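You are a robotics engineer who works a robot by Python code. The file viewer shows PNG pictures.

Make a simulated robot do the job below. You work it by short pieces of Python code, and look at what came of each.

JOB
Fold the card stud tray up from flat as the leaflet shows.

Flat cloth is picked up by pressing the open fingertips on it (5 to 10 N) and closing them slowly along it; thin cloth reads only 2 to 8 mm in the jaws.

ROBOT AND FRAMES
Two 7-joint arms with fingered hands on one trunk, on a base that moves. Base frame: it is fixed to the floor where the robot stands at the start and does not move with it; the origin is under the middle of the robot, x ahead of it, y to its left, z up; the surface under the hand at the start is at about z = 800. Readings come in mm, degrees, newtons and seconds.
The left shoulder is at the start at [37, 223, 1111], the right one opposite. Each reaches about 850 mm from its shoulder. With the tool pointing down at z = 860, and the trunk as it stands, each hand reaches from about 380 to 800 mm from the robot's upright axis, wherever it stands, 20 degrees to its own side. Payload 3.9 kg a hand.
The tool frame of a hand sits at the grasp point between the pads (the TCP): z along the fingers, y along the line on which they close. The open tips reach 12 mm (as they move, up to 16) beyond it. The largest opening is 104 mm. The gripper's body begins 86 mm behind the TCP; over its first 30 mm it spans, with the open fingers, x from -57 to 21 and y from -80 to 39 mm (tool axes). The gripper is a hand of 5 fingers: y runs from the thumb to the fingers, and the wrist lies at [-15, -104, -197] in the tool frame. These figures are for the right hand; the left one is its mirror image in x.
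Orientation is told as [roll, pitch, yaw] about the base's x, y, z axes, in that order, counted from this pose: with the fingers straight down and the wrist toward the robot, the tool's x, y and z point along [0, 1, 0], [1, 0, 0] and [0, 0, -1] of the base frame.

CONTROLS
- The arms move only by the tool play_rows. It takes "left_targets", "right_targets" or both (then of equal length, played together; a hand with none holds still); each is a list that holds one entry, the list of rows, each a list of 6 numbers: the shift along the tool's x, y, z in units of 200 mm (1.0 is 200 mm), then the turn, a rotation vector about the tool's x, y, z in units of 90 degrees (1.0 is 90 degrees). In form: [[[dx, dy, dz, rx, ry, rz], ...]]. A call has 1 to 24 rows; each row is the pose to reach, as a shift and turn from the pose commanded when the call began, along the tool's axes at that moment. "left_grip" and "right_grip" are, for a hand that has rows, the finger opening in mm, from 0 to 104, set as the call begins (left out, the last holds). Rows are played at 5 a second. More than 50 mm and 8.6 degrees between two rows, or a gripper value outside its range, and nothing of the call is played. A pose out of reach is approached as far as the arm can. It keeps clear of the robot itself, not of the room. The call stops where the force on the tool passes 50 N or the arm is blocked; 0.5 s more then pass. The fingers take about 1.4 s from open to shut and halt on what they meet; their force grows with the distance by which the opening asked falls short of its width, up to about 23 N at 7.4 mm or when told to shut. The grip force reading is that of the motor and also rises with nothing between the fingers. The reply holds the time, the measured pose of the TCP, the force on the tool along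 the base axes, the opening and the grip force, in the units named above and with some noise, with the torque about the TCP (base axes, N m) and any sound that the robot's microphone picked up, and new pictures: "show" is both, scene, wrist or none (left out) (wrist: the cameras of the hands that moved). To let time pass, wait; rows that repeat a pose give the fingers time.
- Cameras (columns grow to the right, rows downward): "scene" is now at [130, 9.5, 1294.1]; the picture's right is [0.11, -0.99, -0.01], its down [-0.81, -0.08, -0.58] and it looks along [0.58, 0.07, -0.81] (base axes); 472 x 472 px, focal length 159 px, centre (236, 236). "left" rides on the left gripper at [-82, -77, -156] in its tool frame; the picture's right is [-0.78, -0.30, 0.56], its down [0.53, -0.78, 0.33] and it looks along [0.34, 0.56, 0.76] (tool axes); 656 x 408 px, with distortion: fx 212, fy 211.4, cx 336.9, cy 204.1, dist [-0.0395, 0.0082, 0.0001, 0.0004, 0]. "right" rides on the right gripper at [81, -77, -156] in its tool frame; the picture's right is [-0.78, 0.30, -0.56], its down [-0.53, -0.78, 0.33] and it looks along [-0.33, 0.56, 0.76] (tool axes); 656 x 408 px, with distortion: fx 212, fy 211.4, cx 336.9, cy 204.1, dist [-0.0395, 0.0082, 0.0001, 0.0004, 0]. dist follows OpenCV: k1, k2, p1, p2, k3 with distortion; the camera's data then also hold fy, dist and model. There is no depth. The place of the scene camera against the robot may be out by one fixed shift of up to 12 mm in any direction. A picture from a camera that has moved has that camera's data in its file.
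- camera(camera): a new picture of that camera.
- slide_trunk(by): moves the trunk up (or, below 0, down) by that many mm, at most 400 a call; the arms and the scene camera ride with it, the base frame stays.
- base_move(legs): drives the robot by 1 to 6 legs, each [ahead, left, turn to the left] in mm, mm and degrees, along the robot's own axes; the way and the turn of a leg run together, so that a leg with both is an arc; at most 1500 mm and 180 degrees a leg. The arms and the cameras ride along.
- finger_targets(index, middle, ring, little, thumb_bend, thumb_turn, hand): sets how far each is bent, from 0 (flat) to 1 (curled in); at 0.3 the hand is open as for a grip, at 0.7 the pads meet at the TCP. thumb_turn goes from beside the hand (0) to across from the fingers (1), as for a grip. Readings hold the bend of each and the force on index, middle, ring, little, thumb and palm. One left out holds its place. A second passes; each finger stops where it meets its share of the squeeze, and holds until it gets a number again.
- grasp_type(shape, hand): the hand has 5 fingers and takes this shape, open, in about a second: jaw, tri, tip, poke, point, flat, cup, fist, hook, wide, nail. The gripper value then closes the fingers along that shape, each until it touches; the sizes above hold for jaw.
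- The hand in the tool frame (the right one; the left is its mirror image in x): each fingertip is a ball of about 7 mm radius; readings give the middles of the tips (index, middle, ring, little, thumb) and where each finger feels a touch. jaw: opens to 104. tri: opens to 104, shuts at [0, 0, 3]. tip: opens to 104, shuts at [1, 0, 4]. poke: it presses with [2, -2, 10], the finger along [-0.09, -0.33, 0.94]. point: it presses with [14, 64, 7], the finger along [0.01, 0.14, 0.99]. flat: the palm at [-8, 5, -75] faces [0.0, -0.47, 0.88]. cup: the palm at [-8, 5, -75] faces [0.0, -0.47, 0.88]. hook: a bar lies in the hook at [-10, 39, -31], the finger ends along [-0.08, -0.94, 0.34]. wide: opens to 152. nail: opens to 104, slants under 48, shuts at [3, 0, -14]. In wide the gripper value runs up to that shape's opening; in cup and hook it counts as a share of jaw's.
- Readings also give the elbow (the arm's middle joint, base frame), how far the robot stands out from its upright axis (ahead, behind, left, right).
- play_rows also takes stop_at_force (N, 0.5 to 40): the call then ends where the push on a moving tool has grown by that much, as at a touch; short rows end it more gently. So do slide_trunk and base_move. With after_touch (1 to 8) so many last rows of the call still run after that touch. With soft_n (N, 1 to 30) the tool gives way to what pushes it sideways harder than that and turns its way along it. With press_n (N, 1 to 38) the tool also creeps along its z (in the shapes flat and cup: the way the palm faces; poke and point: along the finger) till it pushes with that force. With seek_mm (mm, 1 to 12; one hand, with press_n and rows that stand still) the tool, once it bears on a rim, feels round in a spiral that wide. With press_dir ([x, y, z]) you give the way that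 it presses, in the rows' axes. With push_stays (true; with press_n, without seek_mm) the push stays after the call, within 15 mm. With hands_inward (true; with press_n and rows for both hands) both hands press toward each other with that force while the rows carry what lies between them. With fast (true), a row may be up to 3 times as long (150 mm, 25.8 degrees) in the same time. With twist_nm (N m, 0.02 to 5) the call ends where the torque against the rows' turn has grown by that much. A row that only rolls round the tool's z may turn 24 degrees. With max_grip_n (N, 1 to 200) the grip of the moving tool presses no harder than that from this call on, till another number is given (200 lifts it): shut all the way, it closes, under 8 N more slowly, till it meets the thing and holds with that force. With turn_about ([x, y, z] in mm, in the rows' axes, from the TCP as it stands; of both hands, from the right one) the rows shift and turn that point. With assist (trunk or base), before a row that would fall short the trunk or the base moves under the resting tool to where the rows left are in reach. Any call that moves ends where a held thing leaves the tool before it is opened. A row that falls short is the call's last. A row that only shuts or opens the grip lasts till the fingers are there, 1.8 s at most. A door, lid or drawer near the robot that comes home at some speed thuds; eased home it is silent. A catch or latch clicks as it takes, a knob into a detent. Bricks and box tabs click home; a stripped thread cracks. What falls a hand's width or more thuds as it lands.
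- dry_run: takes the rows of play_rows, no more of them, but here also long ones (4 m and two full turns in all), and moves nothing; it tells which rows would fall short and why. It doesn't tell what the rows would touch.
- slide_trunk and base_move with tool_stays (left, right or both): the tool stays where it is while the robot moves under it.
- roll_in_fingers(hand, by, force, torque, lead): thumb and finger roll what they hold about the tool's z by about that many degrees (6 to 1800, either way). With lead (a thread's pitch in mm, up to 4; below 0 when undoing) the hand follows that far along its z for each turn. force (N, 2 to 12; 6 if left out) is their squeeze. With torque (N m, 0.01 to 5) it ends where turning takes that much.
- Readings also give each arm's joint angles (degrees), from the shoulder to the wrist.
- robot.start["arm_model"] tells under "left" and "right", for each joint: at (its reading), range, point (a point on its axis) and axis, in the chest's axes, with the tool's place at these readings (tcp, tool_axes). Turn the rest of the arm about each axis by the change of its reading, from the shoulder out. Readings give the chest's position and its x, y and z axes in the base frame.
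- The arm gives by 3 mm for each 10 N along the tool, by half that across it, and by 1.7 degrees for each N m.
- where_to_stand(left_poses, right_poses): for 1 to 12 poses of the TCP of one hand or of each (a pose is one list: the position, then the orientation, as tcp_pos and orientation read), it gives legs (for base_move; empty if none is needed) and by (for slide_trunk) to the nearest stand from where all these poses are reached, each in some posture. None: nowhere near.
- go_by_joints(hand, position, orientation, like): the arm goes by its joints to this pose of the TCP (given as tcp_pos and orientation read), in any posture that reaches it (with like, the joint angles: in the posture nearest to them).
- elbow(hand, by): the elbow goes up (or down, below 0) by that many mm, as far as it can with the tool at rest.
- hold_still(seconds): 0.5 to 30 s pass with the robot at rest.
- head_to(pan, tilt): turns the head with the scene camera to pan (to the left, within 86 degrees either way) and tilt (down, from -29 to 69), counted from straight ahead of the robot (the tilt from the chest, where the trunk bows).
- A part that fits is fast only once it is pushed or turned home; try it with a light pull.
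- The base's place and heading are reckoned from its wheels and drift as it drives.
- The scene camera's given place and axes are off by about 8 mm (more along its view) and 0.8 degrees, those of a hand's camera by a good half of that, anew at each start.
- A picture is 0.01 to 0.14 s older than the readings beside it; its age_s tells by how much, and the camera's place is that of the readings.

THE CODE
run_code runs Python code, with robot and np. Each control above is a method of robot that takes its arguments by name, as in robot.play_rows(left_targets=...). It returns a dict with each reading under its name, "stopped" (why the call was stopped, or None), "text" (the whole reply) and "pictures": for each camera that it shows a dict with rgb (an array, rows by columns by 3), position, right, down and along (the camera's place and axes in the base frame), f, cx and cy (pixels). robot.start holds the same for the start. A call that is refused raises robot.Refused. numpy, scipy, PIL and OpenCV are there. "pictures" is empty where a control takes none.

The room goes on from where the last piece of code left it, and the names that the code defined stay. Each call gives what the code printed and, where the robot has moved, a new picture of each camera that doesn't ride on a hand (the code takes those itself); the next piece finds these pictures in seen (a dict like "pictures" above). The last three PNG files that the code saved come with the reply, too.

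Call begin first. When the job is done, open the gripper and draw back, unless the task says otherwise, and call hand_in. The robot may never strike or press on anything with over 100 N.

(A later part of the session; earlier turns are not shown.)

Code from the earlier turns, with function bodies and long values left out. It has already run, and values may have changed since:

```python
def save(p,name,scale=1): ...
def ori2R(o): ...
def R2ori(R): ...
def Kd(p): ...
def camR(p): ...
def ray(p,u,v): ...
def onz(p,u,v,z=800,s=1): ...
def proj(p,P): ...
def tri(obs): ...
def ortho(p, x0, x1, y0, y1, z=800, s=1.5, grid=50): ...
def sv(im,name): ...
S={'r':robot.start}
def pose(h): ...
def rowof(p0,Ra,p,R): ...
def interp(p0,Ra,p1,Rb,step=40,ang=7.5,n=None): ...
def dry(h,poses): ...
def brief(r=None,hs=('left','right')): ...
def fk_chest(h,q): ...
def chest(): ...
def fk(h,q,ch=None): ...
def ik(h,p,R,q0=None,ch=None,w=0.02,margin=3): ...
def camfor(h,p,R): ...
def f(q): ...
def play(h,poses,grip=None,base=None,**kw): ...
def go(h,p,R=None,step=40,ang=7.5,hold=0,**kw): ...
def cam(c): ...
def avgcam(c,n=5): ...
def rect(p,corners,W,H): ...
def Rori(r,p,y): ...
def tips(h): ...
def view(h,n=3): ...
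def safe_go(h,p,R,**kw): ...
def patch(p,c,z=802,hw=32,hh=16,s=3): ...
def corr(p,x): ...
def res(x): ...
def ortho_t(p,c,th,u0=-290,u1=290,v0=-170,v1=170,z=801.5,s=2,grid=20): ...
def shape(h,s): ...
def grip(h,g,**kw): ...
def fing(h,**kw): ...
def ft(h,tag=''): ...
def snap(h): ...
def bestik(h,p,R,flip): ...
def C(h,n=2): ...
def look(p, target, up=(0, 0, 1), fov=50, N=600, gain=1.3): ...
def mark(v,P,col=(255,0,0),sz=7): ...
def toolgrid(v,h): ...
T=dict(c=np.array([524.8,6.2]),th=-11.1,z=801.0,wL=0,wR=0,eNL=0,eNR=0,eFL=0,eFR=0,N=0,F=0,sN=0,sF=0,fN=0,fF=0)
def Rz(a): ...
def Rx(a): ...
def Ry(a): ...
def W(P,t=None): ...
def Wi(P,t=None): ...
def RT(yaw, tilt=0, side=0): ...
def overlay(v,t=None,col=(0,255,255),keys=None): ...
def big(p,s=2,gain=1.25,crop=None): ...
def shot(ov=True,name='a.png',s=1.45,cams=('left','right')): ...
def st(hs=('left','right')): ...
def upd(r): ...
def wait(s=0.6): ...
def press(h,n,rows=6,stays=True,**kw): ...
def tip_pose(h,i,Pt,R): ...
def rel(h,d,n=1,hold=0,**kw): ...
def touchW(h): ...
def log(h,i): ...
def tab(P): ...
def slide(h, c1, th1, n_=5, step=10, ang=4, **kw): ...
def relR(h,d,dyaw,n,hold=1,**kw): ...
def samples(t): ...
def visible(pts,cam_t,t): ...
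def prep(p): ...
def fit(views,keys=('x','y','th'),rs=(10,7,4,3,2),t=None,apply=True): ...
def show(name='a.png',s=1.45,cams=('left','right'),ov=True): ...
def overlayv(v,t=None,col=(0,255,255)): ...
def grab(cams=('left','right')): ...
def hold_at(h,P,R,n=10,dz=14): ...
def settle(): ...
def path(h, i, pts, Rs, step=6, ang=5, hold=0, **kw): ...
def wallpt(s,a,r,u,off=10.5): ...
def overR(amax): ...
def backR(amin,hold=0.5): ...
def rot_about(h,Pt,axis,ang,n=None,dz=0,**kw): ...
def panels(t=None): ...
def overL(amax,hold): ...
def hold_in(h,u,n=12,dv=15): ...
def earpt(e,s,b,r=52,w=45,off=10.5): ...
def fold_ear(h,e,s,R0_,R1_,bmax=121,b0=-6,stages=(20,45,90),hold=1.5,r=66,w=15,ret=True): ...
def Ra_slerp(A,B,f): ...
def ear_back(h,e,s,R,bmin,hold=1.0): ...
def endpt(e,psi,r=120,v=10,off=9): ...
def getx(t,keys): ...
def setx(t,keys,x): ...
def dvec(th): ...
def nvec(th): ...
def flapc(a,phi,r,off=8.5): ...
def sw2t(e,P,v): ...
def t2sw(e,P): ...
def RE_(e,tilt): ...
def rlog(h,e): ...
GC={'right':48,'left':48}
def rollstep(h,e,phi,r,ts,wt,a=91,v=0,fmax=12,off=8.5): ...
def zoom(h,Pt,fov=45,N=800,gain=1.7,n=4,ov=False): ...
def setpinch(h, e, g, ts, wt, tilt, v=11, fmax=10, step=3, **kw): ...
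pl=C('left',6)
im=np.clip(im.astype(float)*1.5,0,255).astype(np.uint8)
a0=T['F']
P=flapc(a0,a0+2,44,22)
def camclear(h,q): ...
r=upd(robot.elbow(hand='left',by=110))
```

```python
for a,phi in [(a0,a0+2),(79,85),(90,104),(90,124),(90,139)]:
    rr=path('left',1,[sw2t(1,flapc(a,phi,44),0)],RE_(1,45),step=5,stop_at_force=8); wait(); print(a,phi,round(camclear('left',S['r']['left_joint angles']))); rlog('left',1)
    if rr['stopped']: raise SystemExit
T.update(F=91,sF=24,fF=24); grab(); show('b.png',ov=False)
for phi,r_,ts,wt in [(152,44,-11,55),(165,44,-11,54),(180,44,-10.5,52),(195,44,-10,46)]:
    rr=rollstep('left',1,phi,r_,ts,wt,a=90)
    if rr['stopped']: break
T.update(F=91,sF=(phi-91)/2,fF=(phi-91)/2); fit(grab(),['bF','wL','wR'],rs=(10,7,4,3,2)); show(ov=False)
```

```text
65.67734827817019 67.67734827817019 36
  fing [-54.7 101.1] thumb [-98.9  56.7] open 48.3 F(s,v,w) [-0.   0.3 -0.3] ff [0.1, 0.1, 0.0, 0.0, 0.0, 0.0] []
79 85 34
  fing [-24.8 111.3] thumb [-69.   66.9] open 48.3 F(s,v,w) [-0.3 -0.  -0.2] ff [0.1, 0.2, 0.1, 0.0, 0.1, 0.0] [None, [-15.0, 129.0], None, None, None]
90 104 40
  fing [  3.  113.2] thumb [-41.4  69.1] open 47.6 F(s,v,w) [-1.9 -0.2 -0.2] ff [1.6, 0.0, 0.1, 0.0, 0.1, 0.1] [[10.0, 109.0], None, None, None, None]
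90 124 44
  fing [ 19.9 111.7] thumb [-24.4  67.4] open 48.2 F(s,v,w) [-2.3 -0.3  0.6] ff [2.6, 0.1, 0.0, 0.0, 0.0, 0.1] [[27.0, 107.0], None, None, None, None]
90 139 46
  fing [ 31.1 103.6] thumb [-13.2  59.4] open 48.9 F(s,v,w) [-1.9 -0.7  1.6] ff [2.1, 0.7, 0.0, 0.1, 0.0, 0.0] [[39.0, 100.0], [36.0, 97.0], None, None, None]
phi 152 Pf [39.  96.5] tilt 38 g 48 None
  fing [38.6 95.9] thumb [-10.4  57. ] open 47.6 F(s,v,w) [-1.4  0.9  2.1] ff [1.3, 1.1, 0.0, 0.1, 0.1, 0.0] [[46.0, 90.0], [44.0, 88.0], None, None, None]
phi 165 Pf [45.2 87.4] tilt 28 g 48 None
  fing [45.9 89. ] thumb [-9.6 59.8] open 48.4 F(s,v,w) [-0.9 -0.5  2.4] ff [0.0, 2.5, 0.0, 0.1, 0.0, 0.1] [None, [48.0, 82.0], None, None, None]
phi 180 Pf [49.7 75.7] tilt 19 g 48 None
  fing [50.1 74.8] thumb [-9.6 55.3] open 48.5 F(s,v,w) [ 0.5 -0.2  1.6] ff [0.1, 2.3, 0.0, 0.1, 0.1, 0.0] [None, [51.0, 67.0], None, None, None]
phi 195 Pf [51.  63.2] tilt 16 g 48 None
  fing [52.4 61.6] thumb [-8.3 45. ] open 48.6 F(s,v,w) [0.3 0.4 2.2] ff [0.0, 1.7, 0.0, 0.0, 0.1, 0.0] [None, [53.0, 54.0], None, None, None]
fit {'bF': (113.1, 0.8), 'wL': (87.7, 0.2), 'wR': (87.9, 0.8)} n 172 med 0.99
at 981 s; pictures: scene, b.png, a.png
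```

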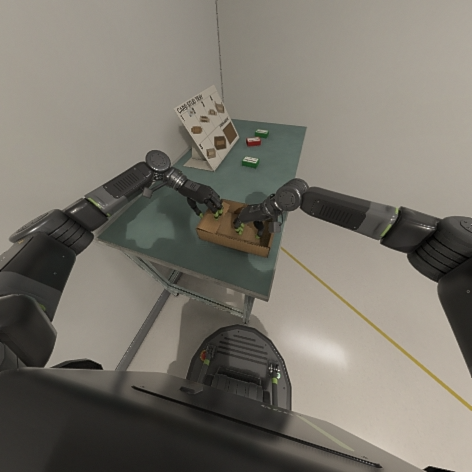

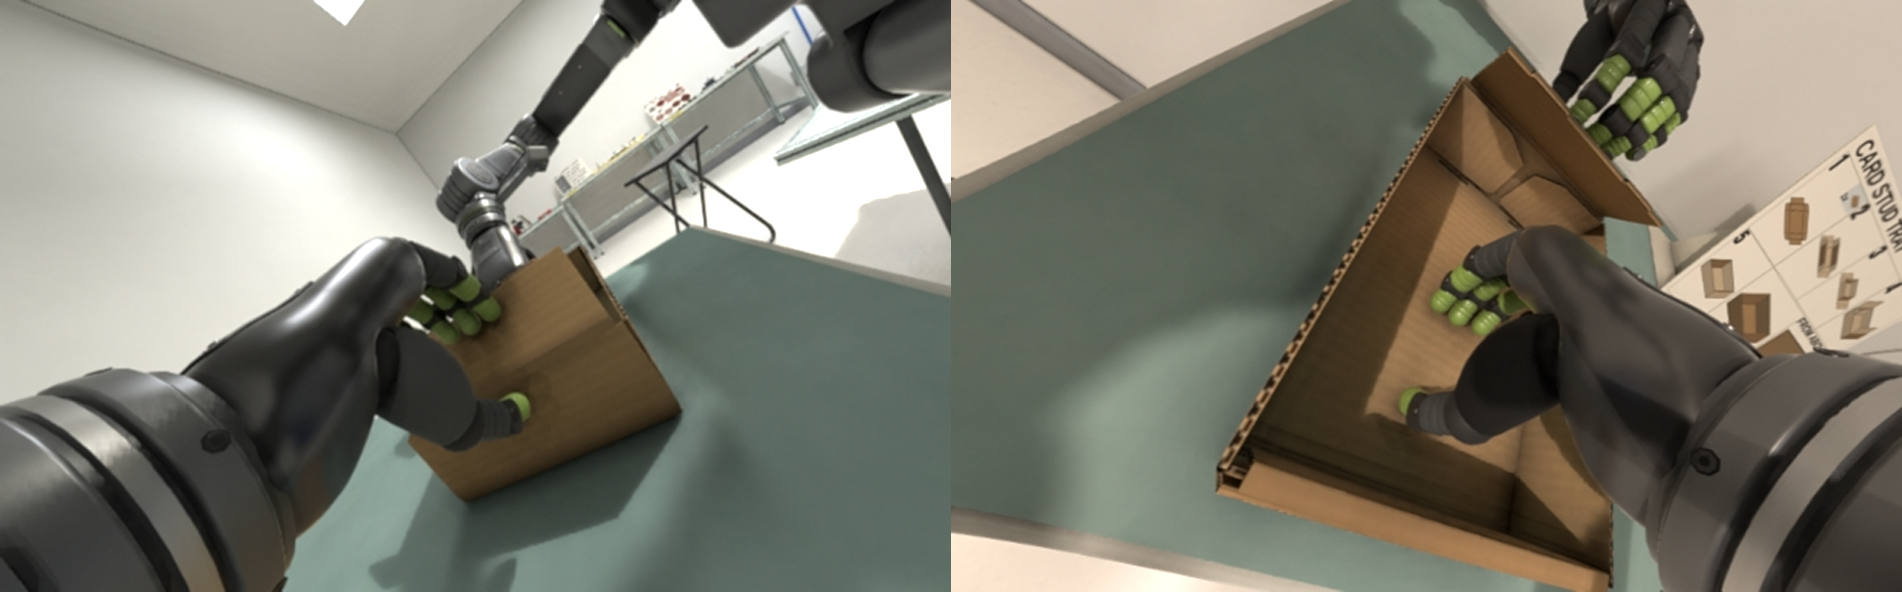

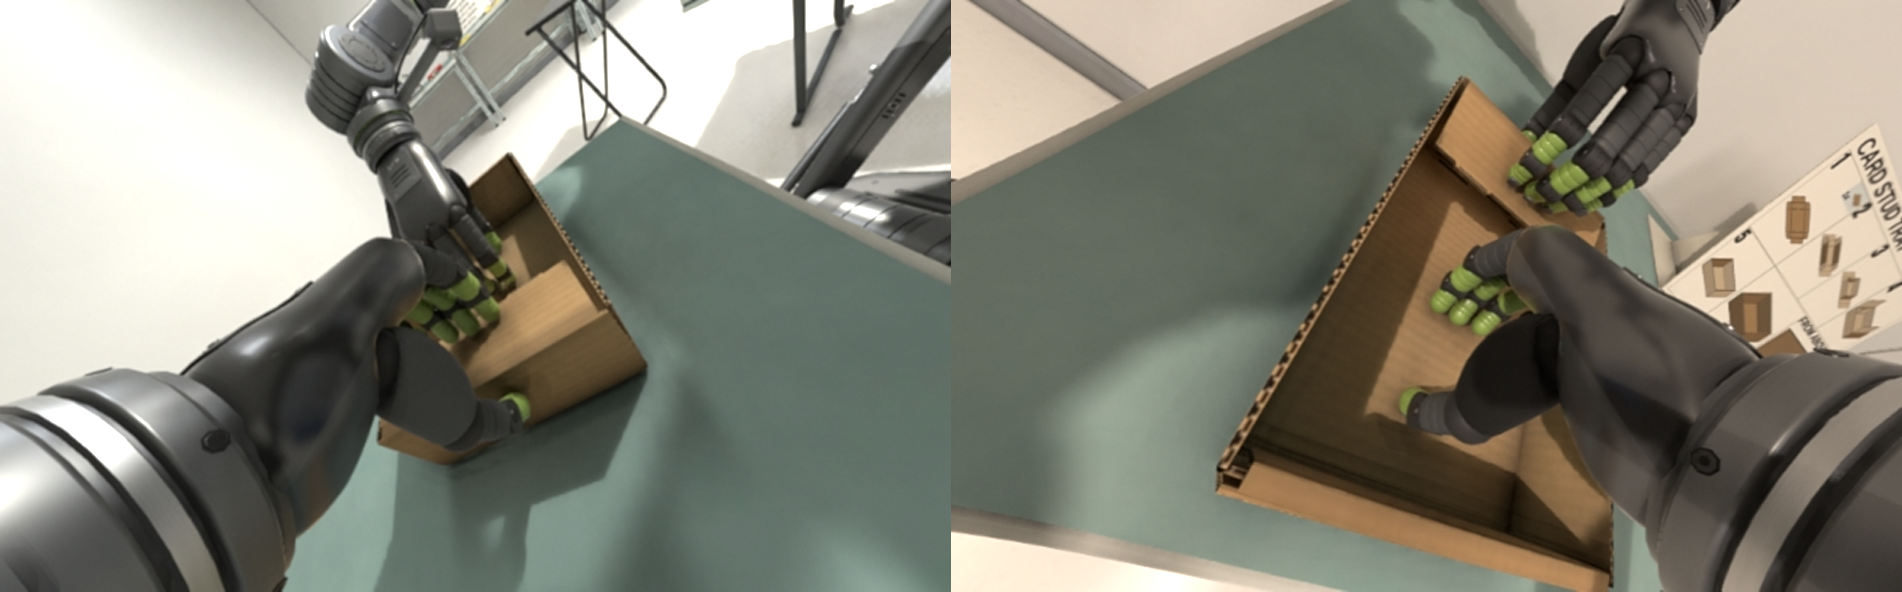

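```python
for phi,r_,ts,wt in [(208,45,-9,42),(221,46,-8.5,36),(234,48,-8.5,27),(244,51,-8.5,19)]:
    rr=rollstep('left',1,phi,r_,ts,wt,a=91)
    if rr['stopped']: break
vb=zoom('right',[115,20,25],fov=45,gain=1.7); sv(vb['rgb'],'a.png')
```

```text
phi 208 Pf [51.7 51.9] tilt 17 g 48 None
  fing [53.7 51.9] thumb [-7.5 33.4] open 48.5 F(s,v,w) [0.6 0.3 1.7] ff [0.0, 1.7, 0.0, 0.0, 0.1, 0.1] [None, [55.0, 44.0], None, None, None]
phi 221 Pf [48.7 41. ] tilt 5 g 41.9 None
  fing [45.7 41. ] thumb [-8.1 37.8] open 39.3 F(s,v,w) [ 0.7 -0.3  1.4] ff [0.4, 1.9, 0.2, 0.0, 0.4, 0.0] [None, [47.0, 34.0], None, None, [-1.0, 38.0]]
phi 234 Pf [43.8 30.1] tilt 3 g 36.9 None
  fing [45.1 30.4] thumb [-7.4 28.6] open 35.5 F(s,v,w) [-0.1 -0.4  3.3] ff [0.5, 0.2, 1.9, 0.0, 1.0, 0.0] [[39.0, 26.0], None, [38.0, 30.0], None, [-1.0, 28.0]]
phi 244 Pf [38.9 21.1] tilt 3 g 31.9 None
  fing [37.5 19.8] thumb [-6.8 18.1] open 31.0 F(s,v,w) [ 0.3 -0.3  1.8] ff [0.4, 0.6, 0.8, 0.1, 1.2, 0.0] [[32.0, 17.0], [33.0, 17.0], [31.0, 20.0], None, [0.0, 18.0]]
at 989 s; pictures: scene, a.png
```

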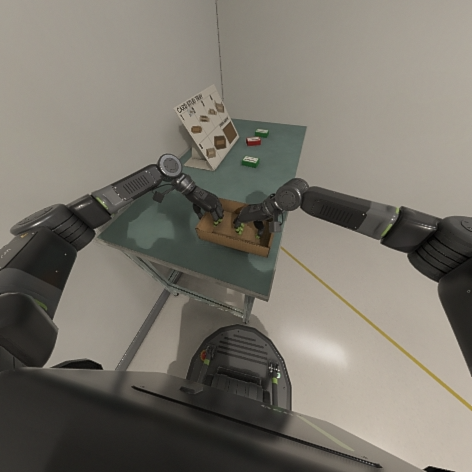

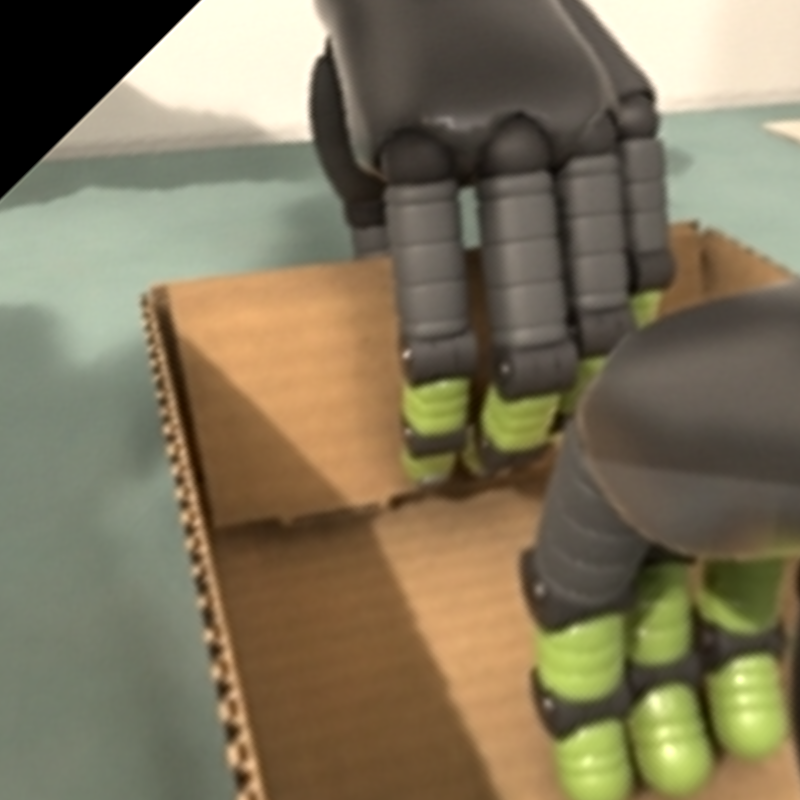

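```python
HEARD=[]
_upd0=upd
def upd(r):
    if 'heard' in r['text']: HEARD.append((r.get('clock'),r.get('heard')))
    return _upd0(r)
vv=Wi(tips('left'))[4][1]
for g,wt,tl in [(27.5,14,1),(23.5,14,2),(19.5,14,4),(15.5,14,6),(12,14,7),(8.5,14,7)]:
    rr=setpinch('left',1,g,-7.5,wt,tl,v=vv,fmax=14)
    if HEARD or max(S['r']['left_finger forces'])>19: break
print(HEARD)
vb=zoom('right',[115,20,25],fov=45,gain=1.7); sv(vb['rgb'],'a.png')
```

```text
pinch 27.5 -7.5 14 1 None
  fing [35.9 14.5] thumb [-6.9 13.4] open 29.0 F(s,v,w) [-0.2  0.3  2.3] ff [0.1, 0.2, 1.0, 0.0, 0.6, 0.0] [None, None, [29.0, 13.0], None, [1.0, 14.0]]
pinch 23.5 -7.5 14 2 None
  fing [32.3 15.9] thumb [-6.9 14.6] open 25.8 F(s,v,w) [2.7 0.8 0.2] ff [2.8, 2.5, 1.5, 0.0, 4.2, 0.0] [[26.0, 13.0], [27.0, 12.0], [26.0, 16.0], None, [-1.0, 15.0]]
pinch 19.5 -7.5 14 4 None
  fing [29.5 16.6] thumb [-6.2 14.3] open 22.0 F(s,v,w) [4.2 0.8 0.4] ff [4.4, 3.7, 1.4, 0.5, 6.2, 0.0] [[25.0, 15.0], [25.0, 15.0], [23.0, 17.0], [20.0, 31.0], [-1.0, 15.0]]
pinch 15.5 -7.5 14 6 None
  fing [26.6 15.9] thumb [-4.6 15.1] open 19.5 F(s,v,w) [5.7 2.5 0.2] ff [5.7, 4.4, 2.8, 1.9, 9.8, 0.0] [[21.0, 15.0], [21.0, 15.0], [22.0, 20.0], [18.0, 31.0], [0.0, 14.0]]
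pinch 12 -7.5 14 7 None
  fing [18.4 16.6] thumb [-7.8 14.5] open 13.8 F(s,v,w) [ 4.8  2.  -0.1] ff [2.7, 2.9, 1.1, 1.5, 3.1, 0.0] [[12.0, 14.0], [14.0, 17.0], [12.0, 19.0], [11.0, 31.0], [-2.0, 14.0]]
pinch 8.5 -7.5 14 7 None
  fing [14.9 16.4] thumb [-7.2 14.6] open 11.3 F(s,v,w) [2.6 1.1 0.1] ff [3.7, 3.0, 1.2, 3.2, 8.3, 0.1] [[10.0, 16.0], [9.0, 16.0], [10.0, 19.0], [10.0, 30.0], [-1.0, 14.0]]
[]
at 999 s; pictures: scene, a.png
```

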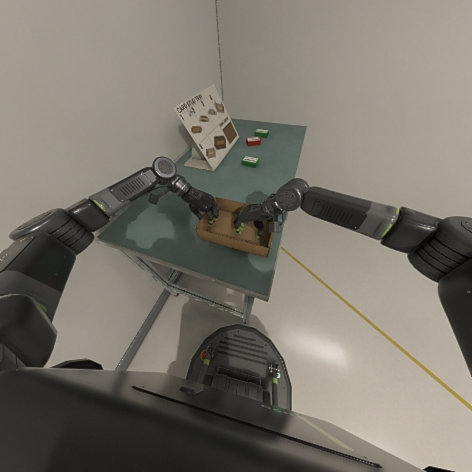

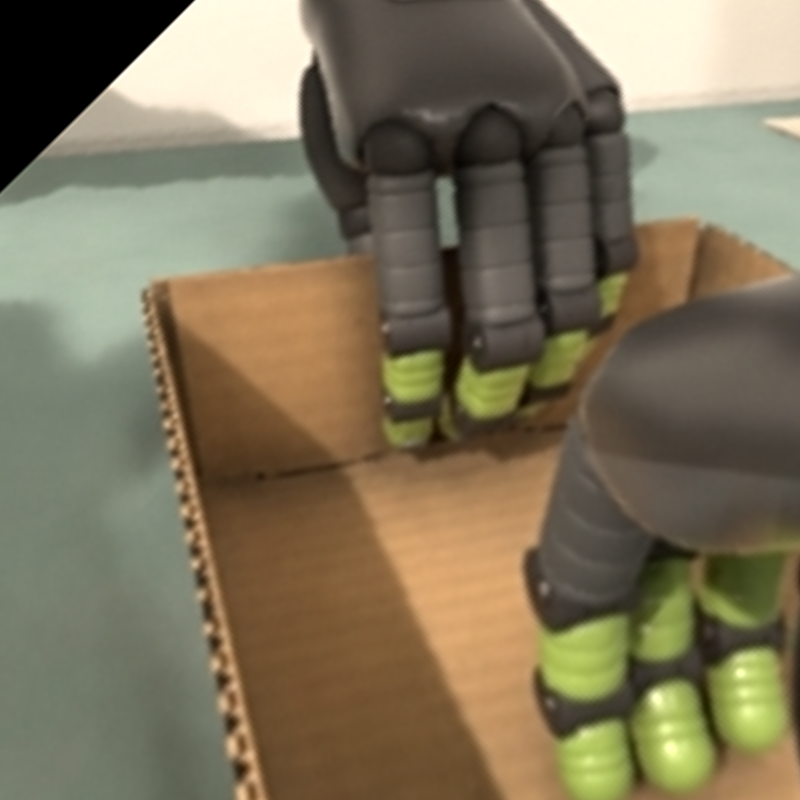

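```python
for g,ts,wt,tl in [(8.5,-7.5,14,2),(8.5,-7.5,13,-2)]:
    rr=setpinch('left',1,g,ts,wt,tl,v=vv,fmax=10)
    if HEARD: break
print(HEARD)
va=zoom('right',[115,20,25],fov=45,gain=1.7)
setpinch('left',1,13,-9,14,0,v=vv)
setpinch('left',1,36,-19,14,0,v=vv)
print(HEARD)
vb=zoom('right',[115,20,25],fov=45,gain=1.7); sv(np.hstack([va['rgb'],vb['rgb']]),'a.png')
```

```text
pinch 8.5 -7.5 14 2 None
  fing [17.1 16.5] thumb [-5.5 14.9] open 10.2 F(s,v,w) [ 2.6 -0.2  0.1] ff [1.8, 1.8, 1.3, 2.7, 4.8, 0.0] [[11.0, 16.0], [11.0, 16.0], [11.0, 19.0], [12.0, 31.0], [0.0, 15.0]]
pinch 8.5 -7.5 13 -2 None
  fing [16.3 13.1] thumb [-6.2 13.3] open 9.4 F(s,v,w) [3.4 0.8 2.6] ff [1.7, 2.1, 1.9, 1.8, 3.7, 0.0] [[11.0, 12.0], [11.0, 13.0], [11.0, 15.0], [10.0, 26.0], [-1.0, 14.0]]
[]
pinch 13 -9 14 0 None
  fing [17.9 11.7] thumb [-8.8 12.9] open 11.1 F(s,v,w) [ 1.8 -0.6  0.7] ff [0.2, 0.3, 0.2, 0.7, 0.0, 0.0] [None, None, None, [11.0, 27.0], None]
pinch 36 -19 14 0 None
  fing [32.3 11.9] thumb [-17.2  12.9] open 34.0 F(s,v,w) [-0.   0.   0.1] ff [0.1, 0.0, 0.0, 0.1, 0.0, 0.0] []
[]
at 1007 s; pictures: scene, a.png
```

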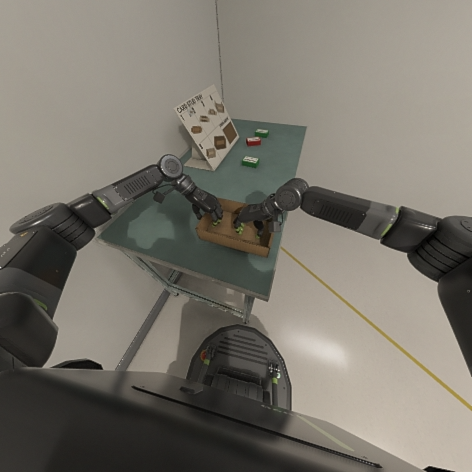

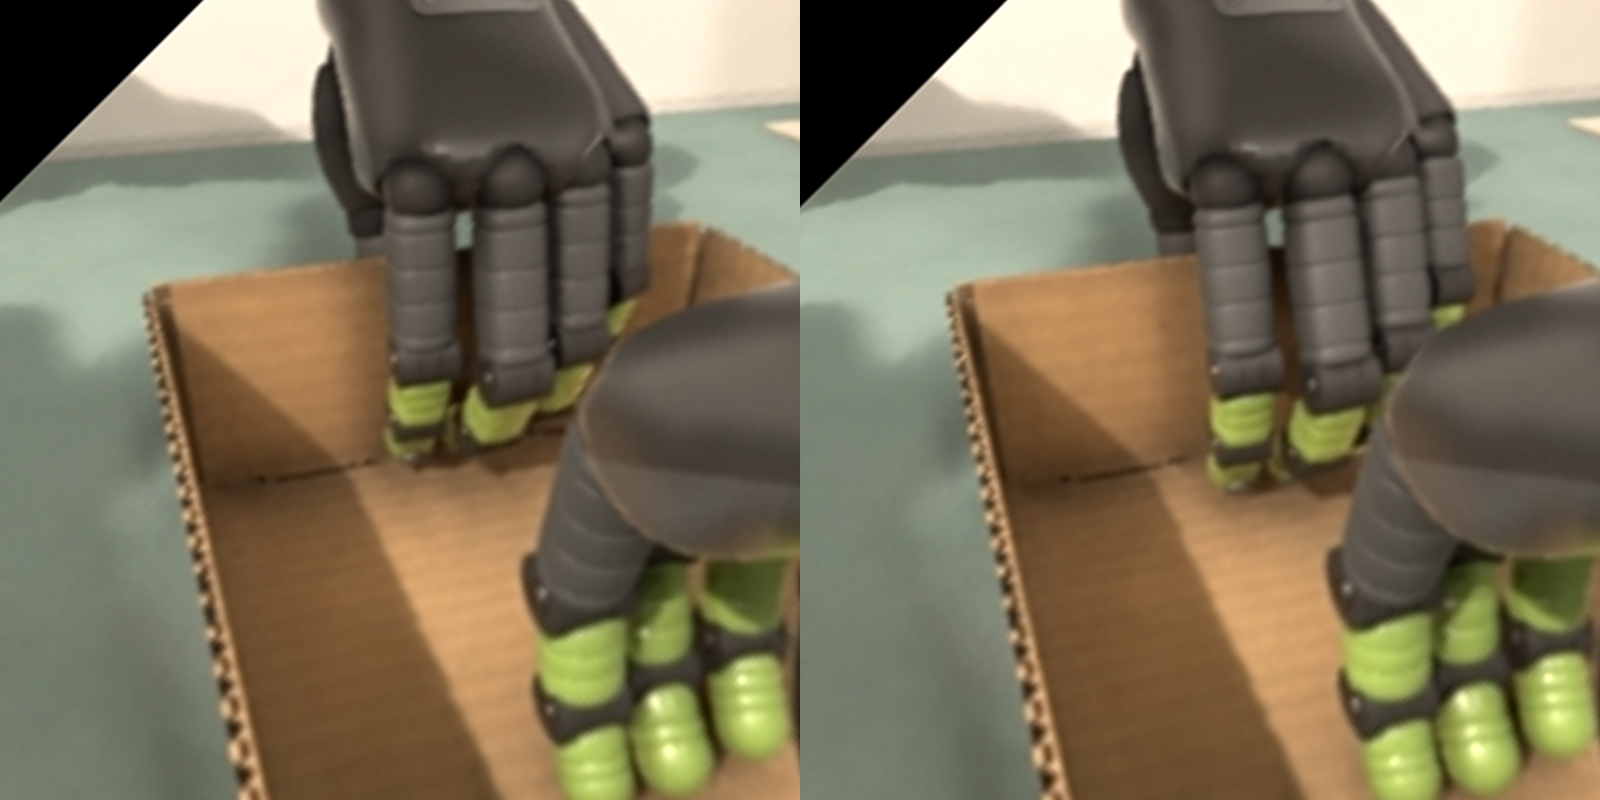

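```python
for g,ts,wt,tl in [(13,-8,13.5,2),(8,-7.5,13.5,2),(4.5,-7,13.5,2),(0,-6.5,13.5,2)]:
    rr=setpinch('left',1,g,ts,wt,tl,v=vv,fmax=14)
    if HEARD: break
print(HEARD)
vb=zoom('right',[115,20,25],fov=45,gain=1.7); sv(vb['rgb'],'a.png')
```

```text
pinch 13 -8 13.5 2 None
  fing [18.3 14.8] thumb [-6.1 15.1] open 12.9 F(s,v,w) [ 0.1 -0.3 -0.1] ff [0.8, 0.5, 1.7, 1.0, 2.4, 0.0] [[11.0, 14.0], [11.0, 14.0], [12.0, 17.0], [12.0, 31.0], [-0.0, 15.0]]
pinch 8 -7.5 13.5 2 None
  fing [15.8 14.2] thumb [-5.8 14.9] open 11.1 F(s,v,w) [ 1.8 -2.   0.6] ff [2.9, 1.6, 2.0, 1.2, 5.4, 0.0] [[12.0, 14.0], [11.0, 14.0], [12.0, 16.0], [11.0, 29.0], [0.0, 15.0]]
pinch 4.5 -7 13.5 2 None
  fing [13.8 14.5] thumb [-5.8 15.2] open 8.6 F(s,v,w) [ 4.2 -1.5  0.1] ff [5.8, 3.5, 3.1, 1.6, 9.5, 0.1] [[9.0, 13.0], [9.0, 15.0], [10.0, 17.0], [9.0, 28.0], [-0.0, 15.0]]
pinch 0 -6.5 13.5 2 None
  fing [13.5 14.5] thumb [-5.  14.8] open 7.3 F(s,v,w) [ 7.4  0.3 -0.2] ff [11.8, 6.5, 4.6, 2.1, 18.1, 0.1] [[9.0, 14.0], [9.0, 14.0], [10.0, 16.0], [10.0, 29.0], [0.0, 16.0]]
[]
at 1013 s; pictures: scene, a.png
```

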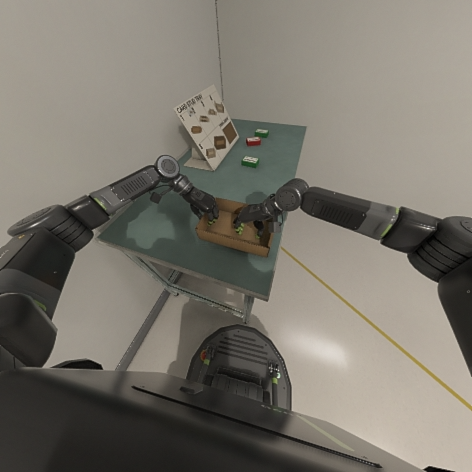

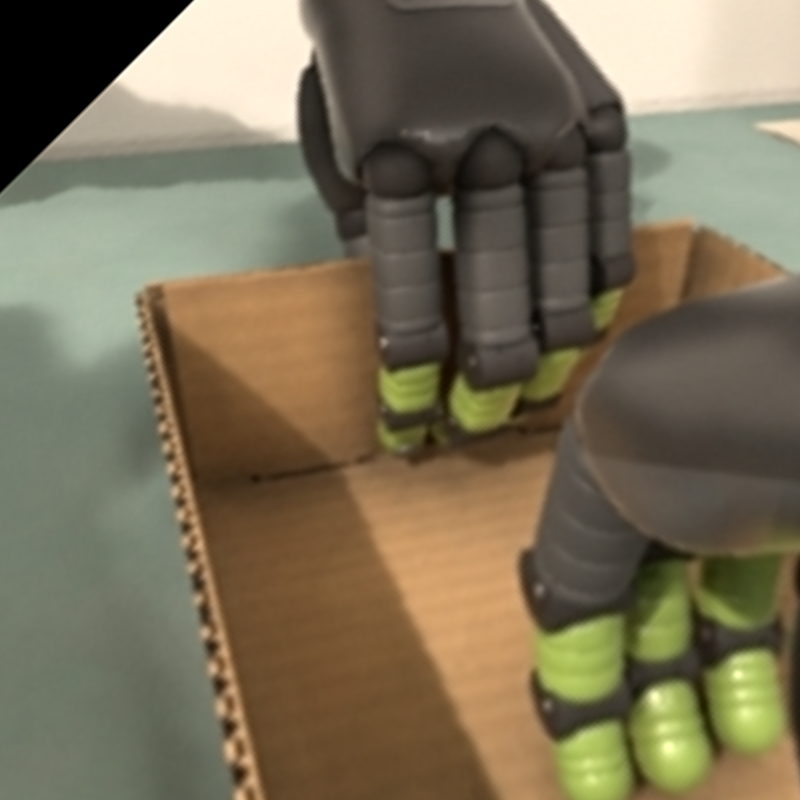

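```python
setpinch('left',1,12,-9,14,2,v=vv)
setpinch('left',1,36,-19,14,2,v=vv)
rel('left',[0,0,90],8); path('left',[0,0,0],[[170,0,140]],RT(-170,0),step=15); wait()
print(HEARD)
T.update(F=91,sF=89.5,fF=89.5,eFL=90,eFR=90)
vb=zoom('right',[115,10,15],fov=40,gain=1.7,n=8); sv(vb['rgb'],'a.png')
pr=C('right',6)
im=ortho_t(pr,T['c'],T['th'],u0=-150,u1=150,v0=-100,v1=100,z=801.6,s=4,grid=10); sv(im,'b.png')
```

```text
pinch 12 -9 14 2 None
  fing [14.7 14.6] thumb [-9.4 14.7] open 13.3 F(s,v,w) [ 2.2  0.5 -0.3] ff [0.8, 0.6, 0.6, 0.3, 0.0, 0.0] [[8.0, 14.0], [8.0, 14.0], [9.0, 16.0], None, None]
pinch 36 -19 14 2 None
  fing [33.4 12.6] thumb [-18.3  11.8] open 36.0 F(s,v,w) [ 0.1  0.2 -0.3] ff [0.1, 0.0, 0.0, 0.0, 0.0, 0.0] []
[]
at 1021 s; pictures: scene, a.png, b.png
```

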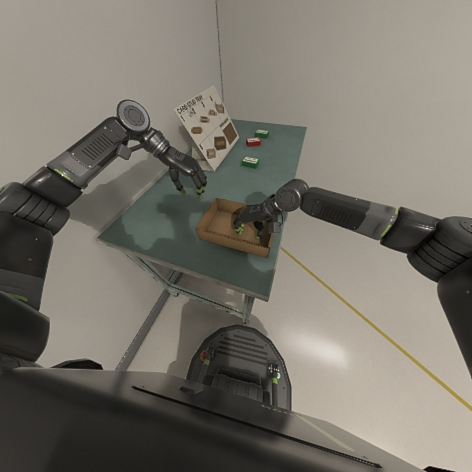

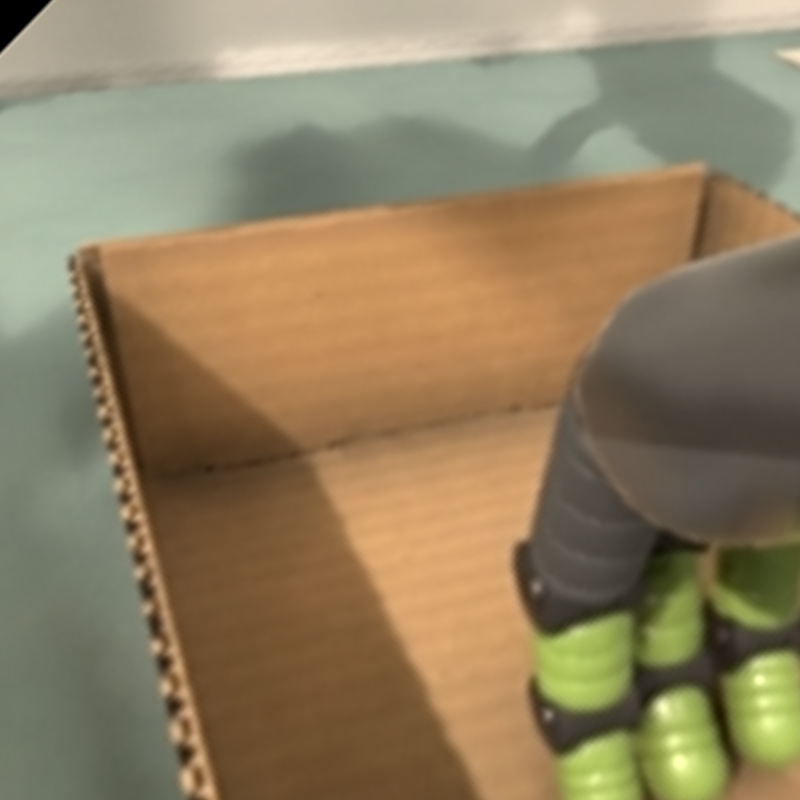

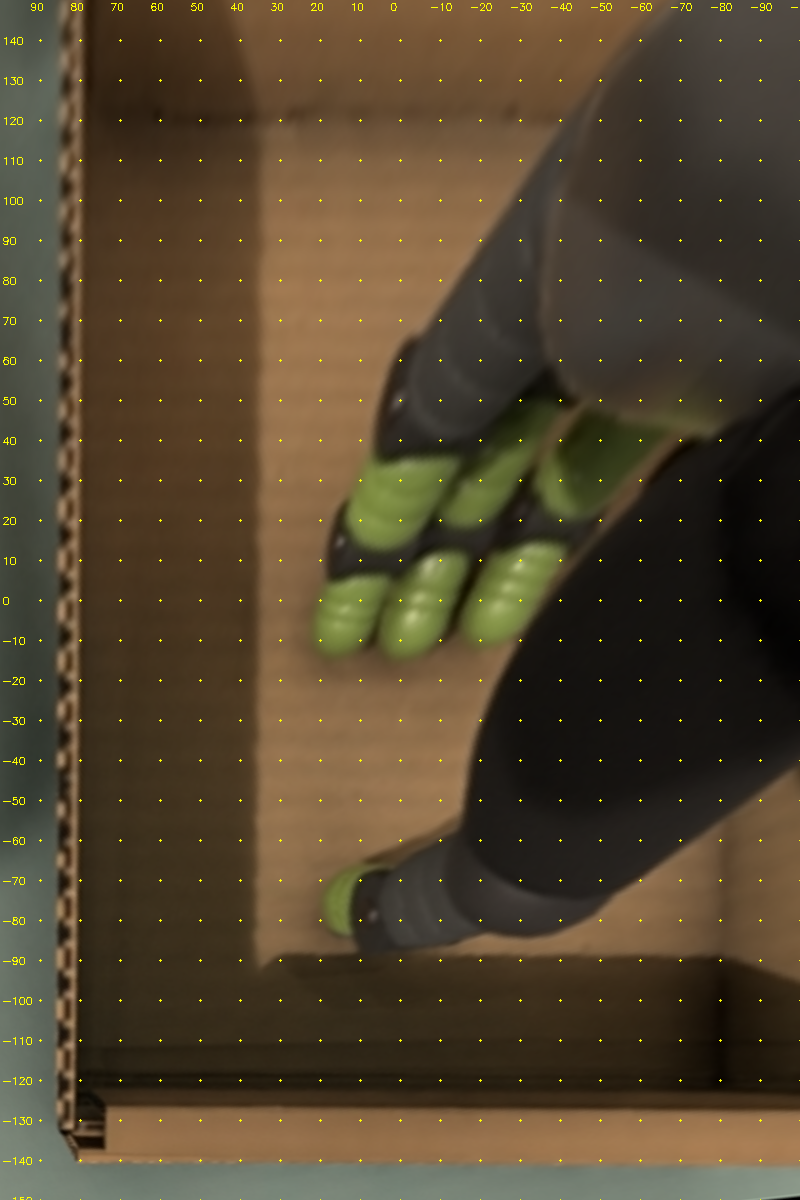

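```python
shape('left','point'); ft('left')
RPt=RT(-172,8)
path('left',0,[sw2t(1,[4.5,110],0),sw2t(1,[4.5,82],0)],RPt,step=10,stop_at_force=2); wait(); st(['left'])
path('left',0,[sw2t(1,[4.5,62],0)],RPt,step=1,stop_at_force=1.2); wait(); log('left',0)
for k in range(6):
    rel('left',[0,0,-1.2],1); wait(); log('left',0)
    if HEARD or S['r']['left_mean force'][2]>12: break
print(HEARD)
vb=zoom('right',[115,10,35],fov=45,gain=1.7,n=6); sv(vb['rgb'],'a.png')
```

```text
[0.28, 0.96, 0.98, 0.97, 1.0, 0.61] 0.0 [[-13.5, 64.7, -1.6], [10.3, -8.5, -51.9], [24.7, -9.6, -60.2], [36.7, -9.9, -62.9], [-18.7, 32.0, -25.7]]
left tcp [187.8  -2.3  73.8] F [ 0.1 -0.3 -0.2] ff [0.0, 0.0, 0.0, 0.0, 0.0, 0.0] tips [[124.0, 2.0, 82.0], [204.0, -10.0, 129.0], [210.0, -24.0, 135.0], [211.0, -36.0, 139.0], [159.0, 12.0, 105.0]]
SOUND: heard: click, click
STOP stopped in row 13 (left hand): the force on the tool changed by as much as was asked; the 
[125.1  -0.6  72.7] F [-0.  -0.2  0.4] [0.5, 0.0, 0.1, 0.0, 0.0, 0.1] [[124.1, 0.0, 66.2], None, None, None, None]
[124.8   0.1  71.6] F [ 0.8 -0.   1.8] [1.4, 0.0, 0.0, 0.1, 0.1, 0.0] [[124.7, 0.5, 66.0], None, None, None, None]
[(1030.1, 'click, click')]
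at 1032 s; pictures: scene, a.png
```

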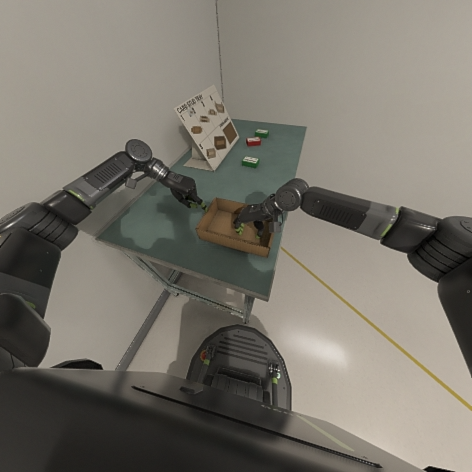

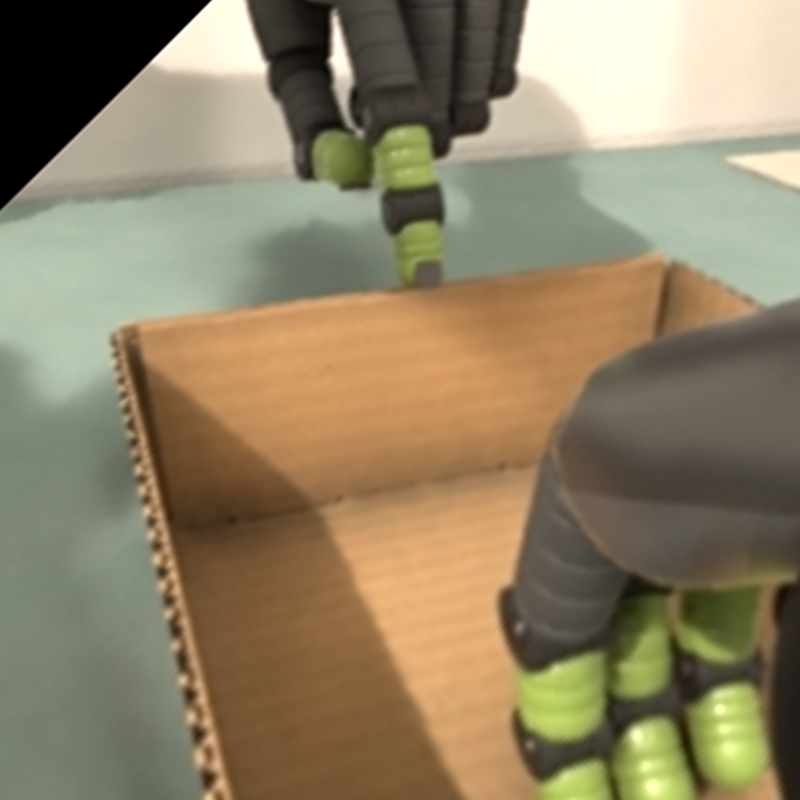

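```python
HEARD.clear()
for k in range(10):
    rel('left',[0,0,-1.2],1); wait(); log('left',0)
    if S['r']['left_mean force'][2]>11: break
wait(8); log('left',0)
vb=zoom('right',[115,10,35],fov=45,gain=1.7,n=6)
for k in range(6):
    rel('left',[0,0,1.5],1); wait(); log('left',0)
rel('left',[0,0,8],2); wait(3)
vc=zoom('right',[115,10,35],fov=45,gain=1.7,n=6); sv(np.hstack([vb['rgb'],vc['rgb']]),'a.png'); print(HEARD)
```

```text
[125.    0.9  71.1] F [ 1.1 -0.9  2.8] [3.0, 0.1, 0.1, 0.1, 0.0, 0.0] [[124.6, 0.6, 65.8], None, None, None, None]
[124.8   1.1  70.8] F [ 0.6 -0.5  3. ] [3.2, 0.0, 0.0, 0.0, 0.0, 0.1] [[123.9, -0.2, 66.1], None, None, None, None]
[124.3   1.8  70.7] F [ 1.5 -0.9  5.6] [6.4, 0.0, 0.0, 0.0, 0.0, 0.1] [[123.3, 0.4, 66.0], None, None, None, None]
[123.8   0.4  70.8] F [ 0.8 -0.3  5.9] [6.0, 0.0, 0.0, 0.1, 0.1, 0.1] [[123.3, -0.5, 66.7], None, None, None, None]
[123.8   0.5  71.2] F [ 1.  -0.3  6. ] [6.5, 0.0, 0.0, 0.0, 0.1, 0.0] [[122.2, -0.4, 66.2], None, None, None, None]
[124.    0.4  71.1] F [ 1.  -0.5  7.5] [7.6, 0.0, 0.1, 0.0, 0.0, 0.0] [[124.1, -0.4, 66.1], None, None, None, None]
[122.9   1.5  69.4] F [ 2.   0.5 10. ] [10.0, 0.0, 0.0, 0.1, 0.0, 0.0] [[122.3, 1.3, 65.6], None, None, None, None]
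[123.1   1.2  69.4] F [ 2.9  0.3 11.8] [10.5, 0.1, 0.0, 0.0, 0.1, 0.0] [[122.8, 1.0, 65.8], None, None, None, None]
[124.6   1.   70.3] F [ 1.3 -0.  11.4] [11.7, 0.0, 0.0, 0.0, 0.0, 0.1] [[124.2, 0.8, 67.5], None, None, None, None]
[124.9   0.7  70.8] F [ 0.9 -0.2 10.7] [10.2, 0.0, 0.0, 0.1, 0.0, 0.1] [[124.3, 1.2, 66.5], None, None, None, None]
[124.4  -0.7  70.3] F [ 0.7 -0.6  8. ] [8.3, 0.0, 0.1, 0.1, 0.0, 0.0] [[124.0, 0.0, 66.7], None, None, None, None]
[123.7   0.7  71.9] F [ 0.6 -0.1  7.2] [7.1, 0.1, 0.1, 0.0, 0.0, 0.0] [[123.3, 1.4, 67.0], None, None, None, None]
[123.6   0.1  71.6] F [0.7 0.1 5.4] [4.4, 0.0, 0.0, 0.0, 0.1, 0.0] [[123.4, -0.3, 66.4], None, None, None, None]
[125.5   1.   70.8] F [-0.1 -0.2  3.6] [3.5, 0.0, 0.1, 0.0, 0.0, 0.0] [[124.4, 1.3, 66.3], None, None, None, None]
[126.    1.1  71.5] F [-0.8 -0.3  2.3] [3.0, 0.0, 0.0, 0.0, 0.0, 0.0] [[125.2, 2.0, 66.9], None, None, None, None]
[]
at 1061 s; pictures: scene, a.png
```

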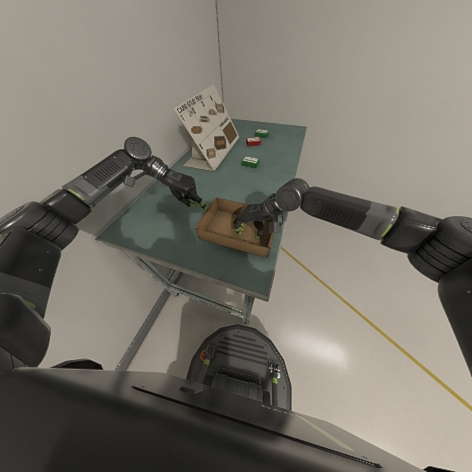

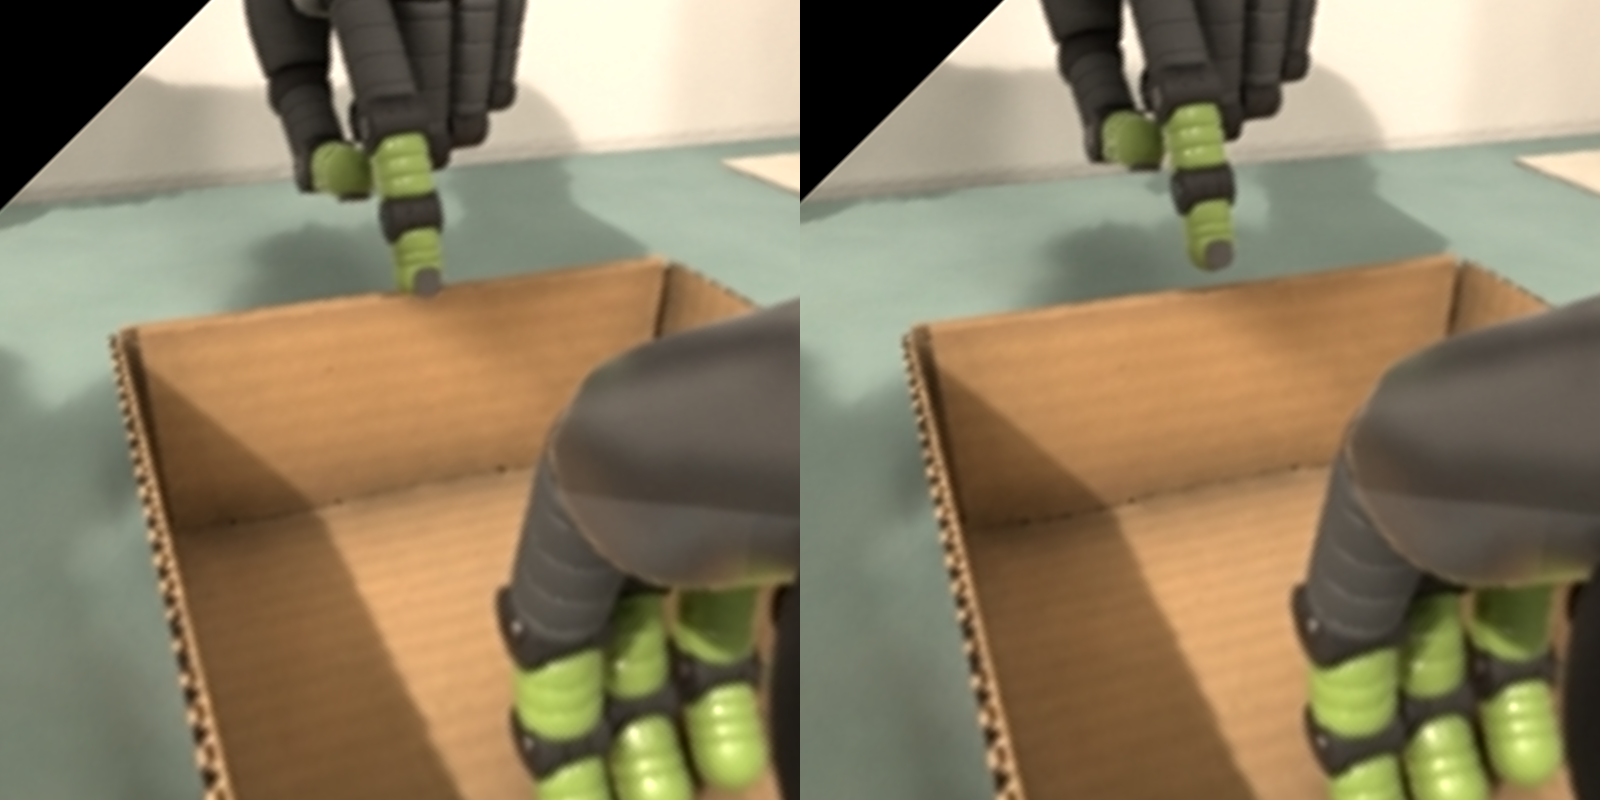

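```python
st()
HEARD.clear()
log('left',0)
r=path('left',0,[sw2t(1,[4.5,62],0)],RPt,step=1,stop_at_force=3)
log('left',0)
print(HEARD)
print(r['text'][:1500])
```

```text
left tcp [187.   -3.8  68.7] F [ 0.1 -0.  -0.1] ff [0.1, 0.1, 0.0, 0.1, 0.0, 0.1] tips [[124.0, 1.0, 78.0], [203.0, -12.0, 124.0], [210.0, -26.0, 130.0], [211.0, -38.0, 134.0], [159.0, 10.0, 100.0]]
right tcp [-41.7  14.1  13. ] F [ 0.6 -0.1 18.6] ff [0.1, 7.0, 0.0, 0.0, 9.9, 0.0] tips [[-8.0, 19.0, 9.0], [-10.0, 2.0, 10.0], [-10.0, -14.0, 13.0], [-9.0, -30.0, 25.0], [-74.0, 15.0, 10.0]]
[123.6   0.9  77.7] F [ 0.1 -0.  -0.1] [0.1, 0.1, 0.0, 0.1, 0.0, 0.1] []
STOP stopped in row 11 (left hand): the force on the tool changed by as much as was asked; the 
[124.2   0.3  70.2] F [0.8 0.7 0.9] [2.5, 0.0, 0.0, 0.1, 0.1, 0.1] [[123.9, 0.2, 65.5], None, None, None, None]
[]
clock: 1064.0
left_tcp_pos: [531.6, 67.3, 862.4]
left_orientation: [-0.1, -8.2, -88.7]
left_contact_force: [-0.6, 0.9, 0.9]
left_ft_torque: [-0.15, 0.05, -0.06]
left_opening: 0.0
left_grasp_force: 0.1
left_shape: point
left_bend: [0.29, 1.0, 1.0, 1.0, 0.98, 0.87]
left_finger forces: [2.5, 0.0, 0.0, 0.1, 0.1, 0.1]
left_fingertips: [[-14.1, 63.4, 0.3], [9.9, -7.0, -57.1], [24.5, -10.9, -63.5], [37.0, -9.7, -67.2], [-17.9, 30.4, -27.2]]
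left_touch: [[-14.0, 63.0, 5.0], -, -, -, -]
left_joint angles: [71.0, 49.6, -60.6, 68.6, 115.5, -81.8, -76.1]
left_elbow: [245.8, 253.0, 1030.6]
right_tcp_pos: [485.2, -161.5, 815.1]
right_orientation: [-0.1, -0.5, 81.6]
right_contact_force: [0.0, 0.4, 17.8]
right_still pressing with: 18
right_ft_torque: [-0.16, 0.07, 0.02]
right_opening: 48.5
right_grasp_force: 0.2
right_shape: jaw
right_bend: [0.52, 0.51, 0.51, 0.51, 0.51, 1.0]
right_finger forces: [2.2, 5.0, 0.0, 0.0, 12.0, 0.1]
right_fingertips: [[6.0, 29.7, 4.1], [-11.5, 32.5, 3.3], [-27.0, 32.2, 0.0], [-42.7, 33.9, -11.7], [0.1, -32.2, 3.3]]
right_touch: [[9.6, 32.0, 11.4], [-8.5, 31.4, 11.8], -, -, [4.3, -35.5, 11.7]]
right_joint angles: [82.5, 21.9, -90.1, 86.5, 91.6, -48.8, -22.0]
right_elbow: [341.8, -532.6, 1045.6]
left joints allow a turn about the tool's z of: [100.0, -230.0]
trunk travel left (down, up): [-233.0, 159.0]
robot x, y, heading: [1.7, -208.4, -0.1]
stands out: [594.0, 402.0, 536.0, 389.0]
chest position: [-2.5, -206.4, 1116.1]
chest axes: [[0.9958, 0.0004, -0.0916], [-0
at 1064 s; pictures: scene
```

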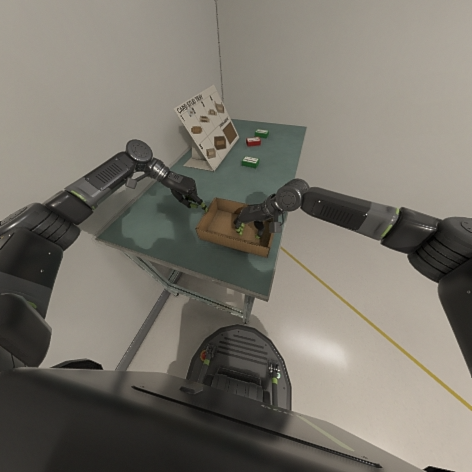

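```python
HEARD.clear()
rel('left',[0,0,40],4)
rel('right',[0,0,15],5)
rel('right',[0,0,95],6)
wait(1.0)
st()
print(HEARD)
vs=grab()
fit(vs,keys=('x','y','th'))
print(T)
show('a.png',ov=False)
```

```text
left tcp [189.3  -4.9 100.7] F [-0.1  0.1  0.1] ff [0.1, 0.0, 0.0, 0.0, 0.1, 0.0] tips [[125.0, 0.0, 109.0], [205.0, -13.0, 156.0], [212.0, -27.0, 162.0], [213.0, -39.0, 166.0], [161.0, 9.0, 132.0]]
right tcp [-44.8  15.3 114. ] F [ 0.   0.1 -0. ] ff [0.1, 0.0, 0.0, 0.1, 0.1, 0.0] tips [[-12.0, 20.0, 110.0], [-13.0, 3.0, 111.0], [-13.0, -13.0, 114.0], [-12.0, -28.0, 126.0], [-78.0, 17.0, 111.0]]
[]
fit {'x': (504.4, 0.2), 'y': (-116.0, 0.2), 'th': (83.4, 0.1)} n 202 med 0.49
{'c': array([ 504.4, -116. ]), 'th': np.float64(83.42326212925339), 'z': 801.0, 'wL': np.float64(87.65146578810354), 'wR': np.float64(87.89706104868155), 'eNL': 90, 'eNR': 90, 'eFL': 90, 'eFR': 90, 'N': np.float64(92.99617313110426), 'F': 91, 'sN': 89.5, 'sF': 89.5, 'fN': 89.5, 'fF': 89.5, 'rl': 0, 'pt': 0, 'dz': 0}
at 1069 s; pictures: scene, a.png
```

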